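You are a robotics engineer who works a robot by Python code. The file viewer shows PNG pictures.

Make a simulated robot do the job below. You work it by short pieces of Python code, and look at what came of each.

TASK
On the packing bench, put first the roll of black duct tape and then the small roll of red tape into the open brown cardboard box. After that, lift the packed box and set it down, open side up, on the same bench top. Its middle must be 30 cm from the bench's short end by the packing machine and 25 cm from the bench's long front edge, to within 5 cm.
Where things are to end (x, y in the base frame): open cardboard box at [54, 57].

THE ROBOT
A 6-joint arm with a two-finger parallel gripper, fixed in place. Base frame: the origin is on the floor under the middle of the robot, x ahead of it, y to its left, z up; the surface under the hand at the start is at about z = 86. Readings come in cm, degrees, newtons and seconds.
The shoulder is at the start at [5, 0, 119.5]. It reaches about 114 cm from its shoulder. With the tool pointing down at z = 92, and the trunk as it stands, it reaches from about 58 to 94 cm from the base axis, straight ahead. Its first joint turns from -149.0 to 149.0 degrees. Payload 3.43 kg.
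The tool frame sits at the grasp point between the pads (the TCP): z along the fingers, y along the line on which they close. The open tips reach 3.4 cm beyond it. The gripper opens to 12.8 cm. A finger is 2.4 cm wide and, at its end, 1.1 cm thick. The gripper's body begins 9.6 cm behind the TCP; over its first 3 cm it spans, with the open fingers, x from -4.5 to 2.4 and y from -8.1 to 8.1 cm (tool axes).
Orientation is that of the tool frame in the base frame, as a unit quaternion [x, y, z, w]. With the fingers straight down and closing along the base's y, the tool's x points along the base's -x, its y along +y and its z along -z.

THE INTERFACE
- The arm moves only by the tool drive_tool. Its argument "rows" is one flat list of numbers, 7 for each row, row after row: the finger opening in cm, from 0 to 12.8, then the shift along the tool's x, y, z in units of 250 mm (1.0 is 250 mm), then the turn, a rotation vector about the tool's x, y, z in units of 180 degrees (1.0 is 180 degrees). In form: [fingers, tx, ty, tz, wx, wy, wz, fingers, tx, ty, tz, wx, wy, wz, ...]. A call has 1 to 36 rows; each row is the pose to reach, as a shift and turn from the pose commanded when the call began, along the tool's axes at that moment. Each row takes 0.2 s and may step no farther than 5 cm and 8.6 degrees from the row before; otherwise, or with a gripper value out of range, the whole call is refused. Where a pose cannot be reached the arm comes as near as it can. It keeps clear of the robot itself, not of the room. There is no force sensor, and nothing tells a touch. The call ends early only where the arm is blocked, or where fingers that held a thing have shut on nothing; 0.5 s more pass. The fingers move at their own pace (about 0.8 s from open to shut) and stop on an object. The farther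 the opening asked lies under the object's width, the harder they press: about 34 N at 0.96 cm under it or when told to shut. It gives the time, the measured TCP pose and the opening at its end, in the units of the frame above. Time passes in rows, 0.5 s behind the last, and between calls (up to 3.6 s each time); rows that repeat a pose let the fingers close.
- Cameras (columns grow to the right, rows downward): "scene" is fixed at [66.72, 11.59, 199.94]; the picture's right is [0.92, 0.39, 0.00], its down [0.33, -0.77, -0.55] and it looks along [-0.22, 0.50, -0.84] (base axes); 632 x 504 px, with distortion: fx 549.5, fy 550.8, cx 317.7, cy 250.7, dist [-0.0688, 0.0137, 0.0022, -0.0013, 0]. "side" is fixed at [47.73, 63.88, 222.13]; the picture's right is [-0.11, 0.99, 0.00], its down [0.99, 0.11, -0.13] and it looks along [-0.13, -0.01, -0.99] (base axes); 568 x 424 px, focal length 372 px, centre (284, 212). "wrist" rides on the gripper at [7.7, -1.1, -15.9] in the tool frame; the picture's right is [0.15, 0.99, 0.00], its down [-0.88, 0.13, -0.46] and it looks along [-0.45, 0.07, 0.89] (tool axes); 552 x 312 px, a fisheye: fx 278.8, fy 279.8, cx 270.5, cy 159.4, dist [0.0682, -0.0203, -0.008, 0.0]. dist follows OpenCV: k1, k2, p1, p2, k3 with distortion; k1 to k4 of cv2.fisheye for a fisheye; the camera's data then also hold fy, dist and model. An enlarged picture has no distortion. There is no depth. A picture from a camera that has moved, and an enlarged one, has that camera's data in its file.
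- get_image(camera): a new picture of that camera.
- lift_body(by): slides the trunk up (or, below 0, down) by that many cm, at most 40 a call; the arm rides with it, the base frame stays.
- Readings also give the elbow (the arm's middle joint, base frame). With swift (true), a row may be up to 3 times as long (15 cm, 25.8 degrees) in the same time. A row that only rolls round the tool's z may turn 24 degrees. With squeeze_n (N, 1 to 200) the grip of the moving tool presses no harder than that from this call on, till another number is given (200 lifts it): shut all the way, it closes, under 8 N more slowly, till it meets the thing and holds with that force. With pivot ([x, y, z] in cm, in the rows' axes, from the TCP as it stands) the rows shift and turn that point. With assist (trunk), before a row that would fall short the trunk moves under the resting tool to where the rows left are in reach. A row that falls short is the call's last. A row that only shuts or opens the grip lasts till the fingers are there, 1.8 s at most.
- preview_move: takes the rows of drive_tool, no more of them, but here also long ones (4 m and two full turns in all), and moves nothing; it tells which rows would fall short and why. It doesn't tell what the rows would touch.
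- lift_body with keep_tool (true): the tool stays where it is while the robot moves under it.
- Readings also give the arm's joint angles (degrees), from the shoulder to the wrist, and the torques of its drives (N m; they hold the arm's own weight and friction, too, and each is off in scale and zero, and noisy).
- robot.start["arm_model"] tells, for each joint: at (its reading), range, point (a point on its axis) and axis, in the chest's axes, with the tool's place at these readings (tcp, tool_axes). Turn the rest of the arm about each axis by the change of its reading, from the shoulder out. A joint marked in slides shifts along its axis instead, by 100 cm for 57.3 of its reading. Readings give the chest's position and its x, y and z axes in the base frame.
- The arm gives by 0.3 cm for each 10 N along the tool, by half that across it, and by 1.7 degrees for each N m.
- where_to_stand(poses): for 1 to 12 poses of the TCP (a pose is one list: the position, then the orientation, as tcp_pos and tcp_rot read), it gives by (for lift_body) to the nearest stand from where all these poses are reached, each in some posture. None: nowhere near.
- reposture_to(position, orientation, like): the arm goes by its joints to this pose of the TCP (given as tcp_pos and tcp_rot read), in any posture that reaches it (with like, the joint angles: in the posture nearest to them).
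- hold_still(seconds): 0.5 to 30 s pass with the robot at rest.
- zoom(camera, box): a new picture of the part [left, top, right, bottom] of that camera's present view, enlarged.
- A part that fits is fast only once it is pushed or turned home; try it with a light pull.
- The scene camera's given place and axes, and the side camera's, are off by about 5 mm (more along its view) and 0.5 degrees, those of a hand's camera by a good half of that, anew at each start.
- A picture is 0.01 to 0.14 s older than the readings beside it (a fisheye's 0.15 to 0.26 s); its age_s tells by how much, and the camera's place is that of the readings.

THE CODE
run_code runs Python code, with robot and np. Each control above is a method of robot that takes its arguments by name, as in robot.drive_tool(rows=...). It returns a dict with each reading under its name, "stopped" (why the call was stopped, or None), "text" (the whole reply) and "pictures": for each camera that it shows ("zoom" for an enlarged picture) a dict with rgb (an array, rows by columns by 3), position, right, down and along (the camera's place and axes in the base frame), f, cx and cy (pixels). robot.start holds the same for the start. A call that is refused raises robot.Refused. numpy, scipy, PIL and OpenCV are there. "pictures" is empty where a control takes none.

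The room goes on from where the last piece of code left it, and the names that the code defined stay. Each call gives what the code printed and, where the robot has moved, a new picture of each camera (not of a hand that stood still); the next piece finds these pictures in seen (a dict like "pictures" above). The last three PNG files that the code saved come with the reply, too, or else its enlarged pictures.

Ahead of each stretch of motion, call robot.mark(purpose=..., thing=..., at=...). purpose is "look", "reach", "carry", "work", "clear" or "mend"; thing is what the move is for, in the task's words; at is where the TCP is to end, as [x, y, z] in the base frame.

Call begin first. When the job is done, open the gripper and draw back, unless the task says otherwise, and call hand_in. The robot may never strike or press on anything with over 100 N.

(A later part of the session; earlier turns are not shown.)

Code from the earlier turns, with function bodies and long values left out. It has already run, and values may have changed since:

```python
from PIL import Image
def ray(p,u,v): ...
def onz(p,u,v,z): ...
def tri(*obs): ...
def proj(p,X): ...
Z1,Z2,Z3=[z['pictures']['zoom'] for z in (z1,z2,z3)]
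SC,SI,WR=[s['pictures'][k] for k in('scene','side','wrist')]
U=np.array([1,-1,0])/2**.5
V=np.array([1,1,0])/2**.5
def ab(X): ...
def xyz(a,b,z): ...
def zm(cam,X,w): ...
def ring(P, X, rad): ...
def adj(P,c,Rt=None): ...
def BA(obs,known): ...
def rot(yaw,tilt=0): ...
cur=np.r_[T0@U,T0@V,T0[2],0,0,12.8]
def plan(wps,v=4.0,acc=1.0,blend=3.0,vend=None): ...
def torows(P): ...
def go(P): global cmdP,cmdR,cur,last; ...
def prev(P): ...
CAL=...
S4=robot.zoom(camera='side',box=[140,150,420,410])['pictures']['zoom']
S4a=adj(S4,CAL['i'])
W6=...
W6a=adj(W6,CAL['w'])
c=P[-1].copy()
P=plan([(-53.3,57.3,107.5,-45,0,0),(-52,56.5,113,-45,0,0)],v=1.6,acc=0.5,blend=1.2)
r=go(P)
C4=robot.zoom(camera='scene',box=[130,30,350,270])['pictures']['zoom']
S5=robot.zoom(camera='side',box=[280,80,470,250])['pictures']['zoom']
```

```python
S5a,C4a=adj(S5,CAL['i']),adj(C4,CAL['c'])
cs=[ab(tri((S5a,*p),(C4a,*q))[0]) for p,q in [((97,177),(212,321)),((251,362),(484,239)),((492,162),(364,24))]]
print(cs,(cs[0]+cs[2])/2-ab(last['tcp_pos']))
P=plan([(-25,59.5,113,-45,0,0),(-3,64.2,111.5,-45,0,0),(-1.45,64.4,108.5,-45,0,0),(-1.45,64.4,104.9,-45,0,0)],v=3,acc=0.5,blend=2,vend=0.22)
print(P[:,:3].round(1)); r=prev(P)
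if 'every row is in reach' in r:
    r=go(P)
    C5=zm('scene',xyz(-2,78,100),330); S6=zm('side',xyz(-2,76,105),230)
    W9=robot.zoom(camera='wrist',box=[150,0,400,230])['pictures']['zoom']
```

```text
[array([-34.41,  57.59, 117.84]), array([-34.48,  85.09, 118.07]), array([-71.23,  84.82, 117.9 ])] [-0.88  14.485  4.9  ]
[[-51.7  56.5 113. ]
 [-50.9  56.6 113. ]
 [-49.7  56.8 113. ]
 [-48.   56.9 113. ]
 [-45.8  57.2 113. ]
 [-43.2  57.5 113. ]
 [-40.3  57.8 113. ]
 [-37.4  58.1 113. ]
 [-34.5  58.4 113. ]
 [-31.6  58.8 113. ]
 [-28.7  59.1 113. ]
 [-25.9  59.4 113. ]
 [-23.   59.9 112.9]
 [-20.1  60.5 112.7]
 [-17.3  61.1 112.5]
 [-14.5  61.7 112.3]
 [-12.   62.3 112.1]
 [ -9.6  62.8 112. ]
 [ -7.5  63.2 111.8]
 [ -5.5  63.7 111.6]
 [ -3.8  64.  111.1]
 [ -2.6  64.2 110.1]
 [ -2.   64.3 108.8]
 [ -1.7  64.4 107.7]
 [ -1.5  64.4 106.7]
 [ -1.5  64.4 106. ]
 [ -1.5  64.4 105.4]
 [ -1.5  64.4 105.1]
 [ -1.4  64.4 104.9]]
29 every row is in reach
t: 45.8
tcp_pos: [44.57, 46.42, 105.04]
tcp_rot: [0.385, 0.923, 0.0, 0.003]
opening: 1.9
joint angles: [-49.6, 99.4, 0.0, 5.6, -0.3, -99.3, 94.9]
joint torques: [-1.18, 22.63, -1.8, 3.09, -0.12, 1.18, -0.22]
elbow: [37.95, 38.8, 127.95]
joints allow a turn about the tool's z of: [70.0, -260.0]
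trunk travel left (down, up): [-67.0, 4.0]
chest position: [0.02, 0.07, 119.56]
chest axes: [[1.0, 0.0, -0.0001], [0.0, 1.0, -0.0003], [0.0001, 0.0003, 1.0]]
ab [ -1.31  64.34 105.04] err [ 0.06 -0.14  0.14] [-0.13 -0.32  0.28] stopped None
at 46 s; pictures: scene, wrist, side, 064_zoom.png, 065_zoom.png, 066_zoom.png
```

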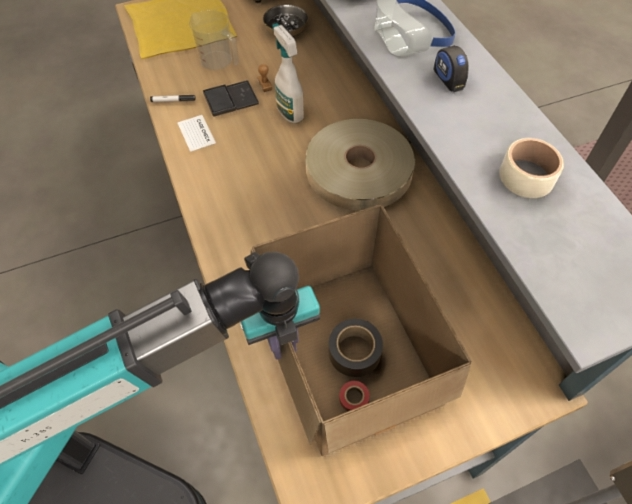

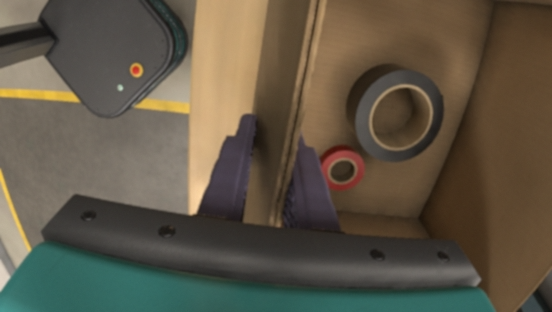

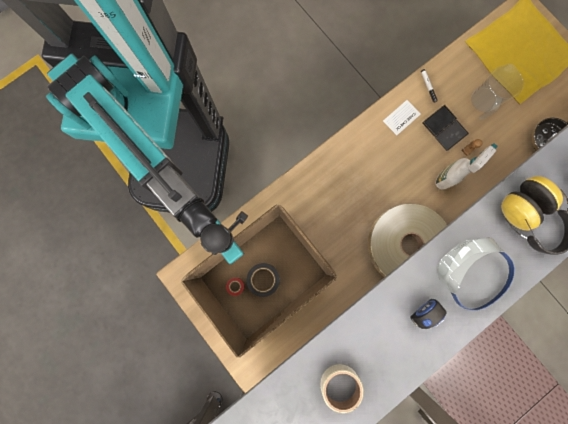

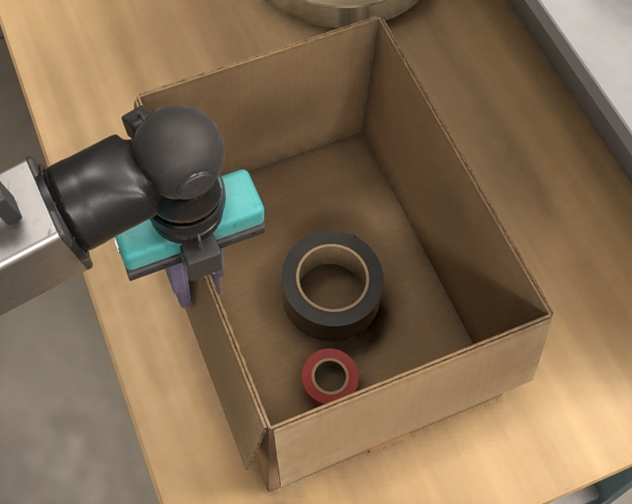

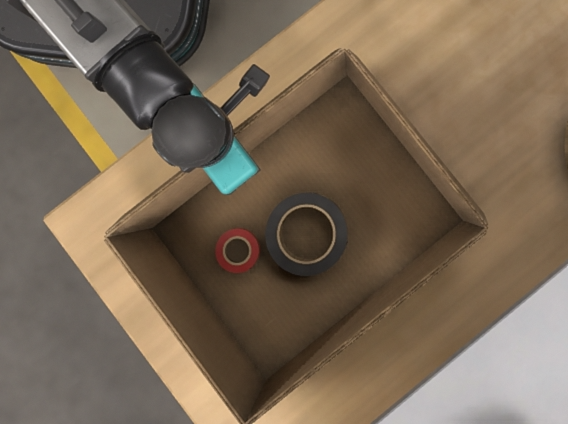

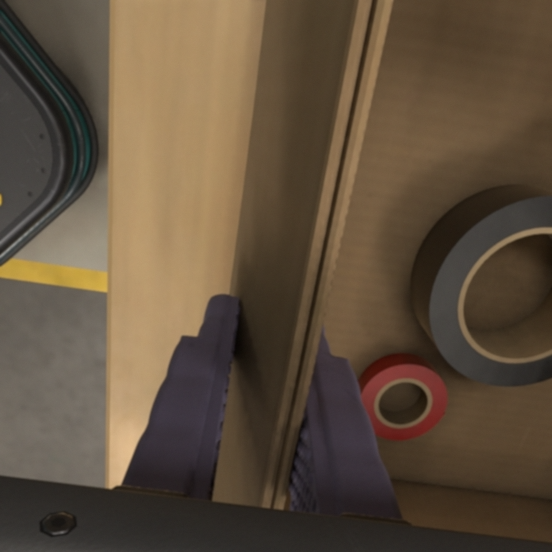

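```python
S6a,C5a=adj(S6,CAL['i']),adj(C5,CAL['c'])
cs=np.array([tri((S6a,*p),(C5a,*q))[0] for p,q in [((107,237),(270,429)),((248,424),(550,314)),((485,228),(380,18)),((344,51),(139,98))]])
print(cs,cs.mean(0))
c=cur.copy(); c[2]=104.6
r=go([c])
robot.mark(purpose='clear',thing='packed cardboard box',at=xyz(-1.45,62,118).round(1).tolist())
c=cur.copy(); c[5]=6.5; keep=cur.copy(); cur=c.copy()
P=np.vstack([c,plan([(-1.45,64.4,114,-45,0,6.5),(-1.45,63.5,119.5,-45,0,9)],v=3,acc=0.9,blend=1.5)]); cur=keep
r=prev(P)
if 'every row is in reach' in r:
    r=go(P)
    C6=zm('scene',xyz(-2,78,100),330); S7=zm('side',xyz(-2,78,105),250)
```

```text
[[ 57.53  34.68 109.3 ]
 [ 77.09  54.37 109.5 ]
 [ 51.34  79.77 110.42]
 [ 31.85  60.49 109.92]] [ 54.4525  57.3275 109.785 ]
t: 46.3
tcp_pos: [44.54, 46.39, 105.03]
tcp_rot: [0.385, 0.923, 0.002, 0.003]
opening: 1.9
joint angles: [-49.7, 99.3, 0.0, 5.5, -0.3, -99.1, 94.9]
joint torques: [-3.06, 17.99, -1.83, 1.87, 0.35, 1.23, -0.2]
elbow: [37.99, 38.77, 127.93]
joints allow a turn about the tool's z of: [70.0, -260.0]
trunk travel left (down, up): [-67.0, 4.0]
chest position: [-0.01, -0.08, 119.68]
chest axes: [[1.0, 0.0, 0.0001], [0.0, 1.0, 0.0003], [-0.0001, -0.0003, 1.0]]
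ab [ -1.31  64.3  105.03] err [ 0.03 -0.17  0.43] [-0.34 -0.23  0.28] stopped None
10 every row is in reach
t: 49.9
tcp_pos: [43.79, 45.91, 119.57]
tcp_rot: [0.385, 0.923, 0.001, 0.002]
opening: 9.09
joint angles: [-49.8, 112.3, 0.0, 7.4, -0.2, -112.1, 95.0]
joint torques: [-1.55, 18.1, -1.81, 8.38, -0.23, 0.28, -0.17]
elbow: [37.52, 38.91, 140.78]
joints allow a turn about the tool's z of: [70.0, -40.0]
trunk travel left (down, up): [-67.0, 4.0]
chest position: [-0.02, -0.05, 119.66]
chest axes: [[1.0, 0.0, 0.0002], [0.0, 1.0, 0.0], [-0.0002, 0.0, 1.0]]
ab [ -1.5   63.43 119.57] err [-0.09 -0.02  0.07] [-0.19 -0.17  0.28] stopped None
at 50 s; pictures: scene, wrist, side, 071_zoom.png, 072_zoom.png
```

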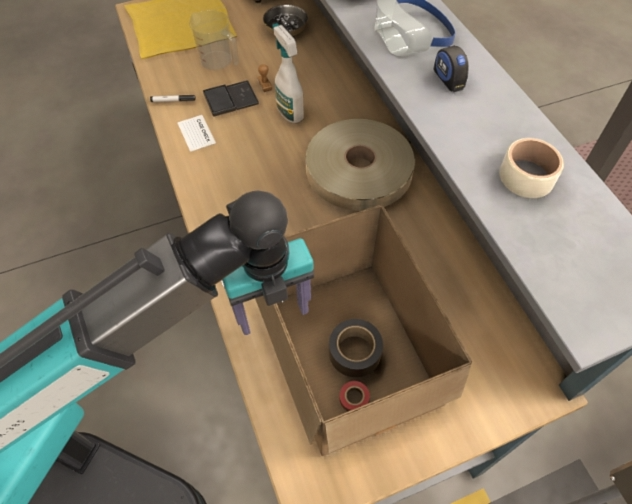

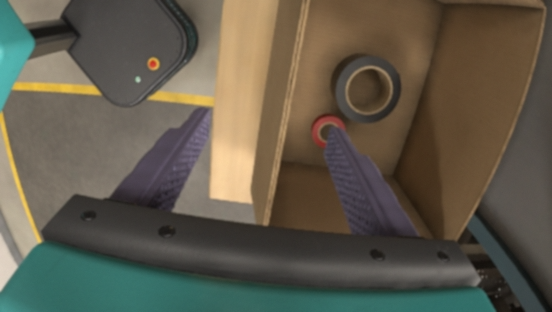

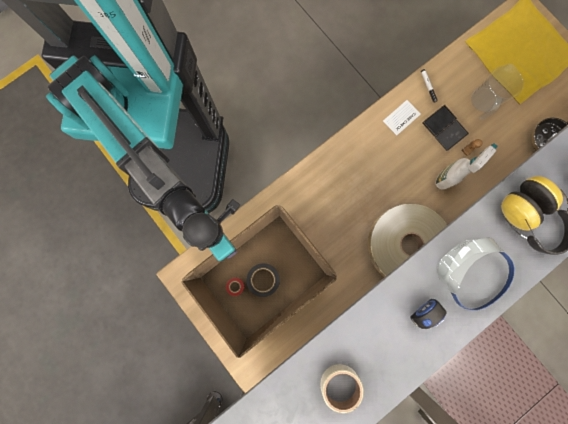

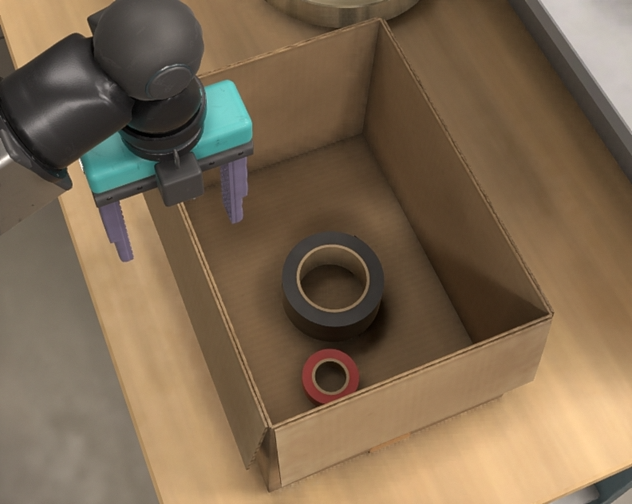

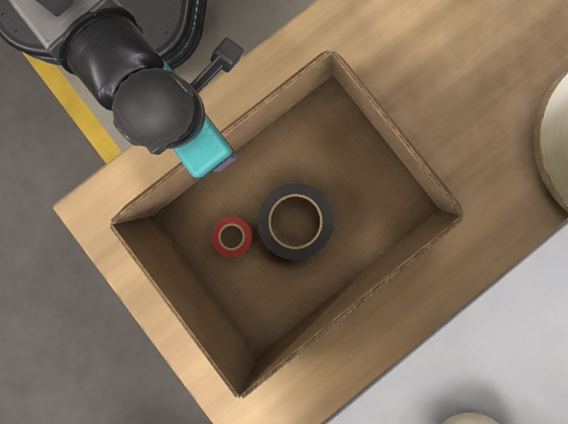

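```python
S7a=adj(S7,CAL['i'])
m=np.mean([onz(S7a,*uv,109.85) for uv in [(112,223),(241,397),(461,215),(331,52)]],0); k=onz(S7a,53,208,85.7)
print('middle',m.round(1),'from end',round((k-m)@U,1),'from front edge',round((m-k)@V,1))
Image.fromarray(np.hstack([SI['rgb'],seen['side']['rgb']])).save('a.png')
```

```text
middle [ 54.4  57.4 109.8] from end 29.9 from front edge 24.5
at 50 s; pictures: a.png
```

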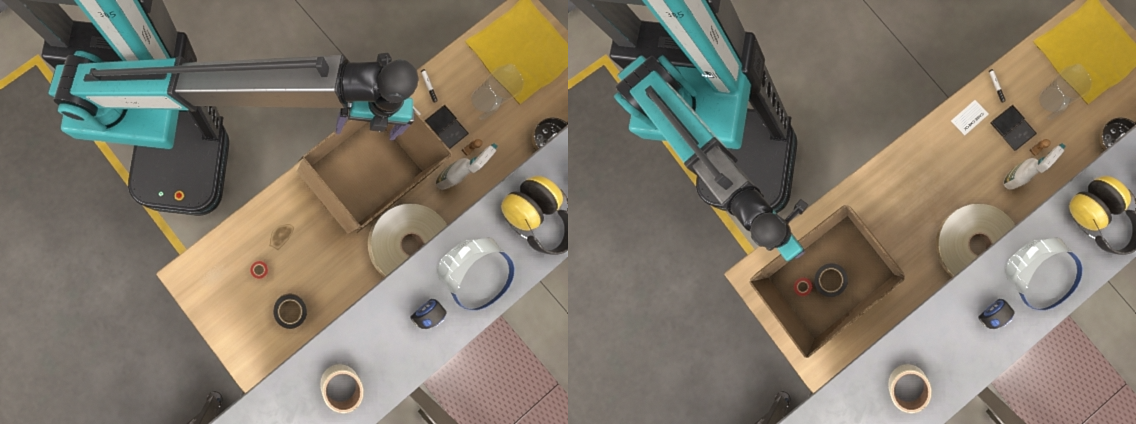

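Request:
hand_in()

```text
Handed in.
```

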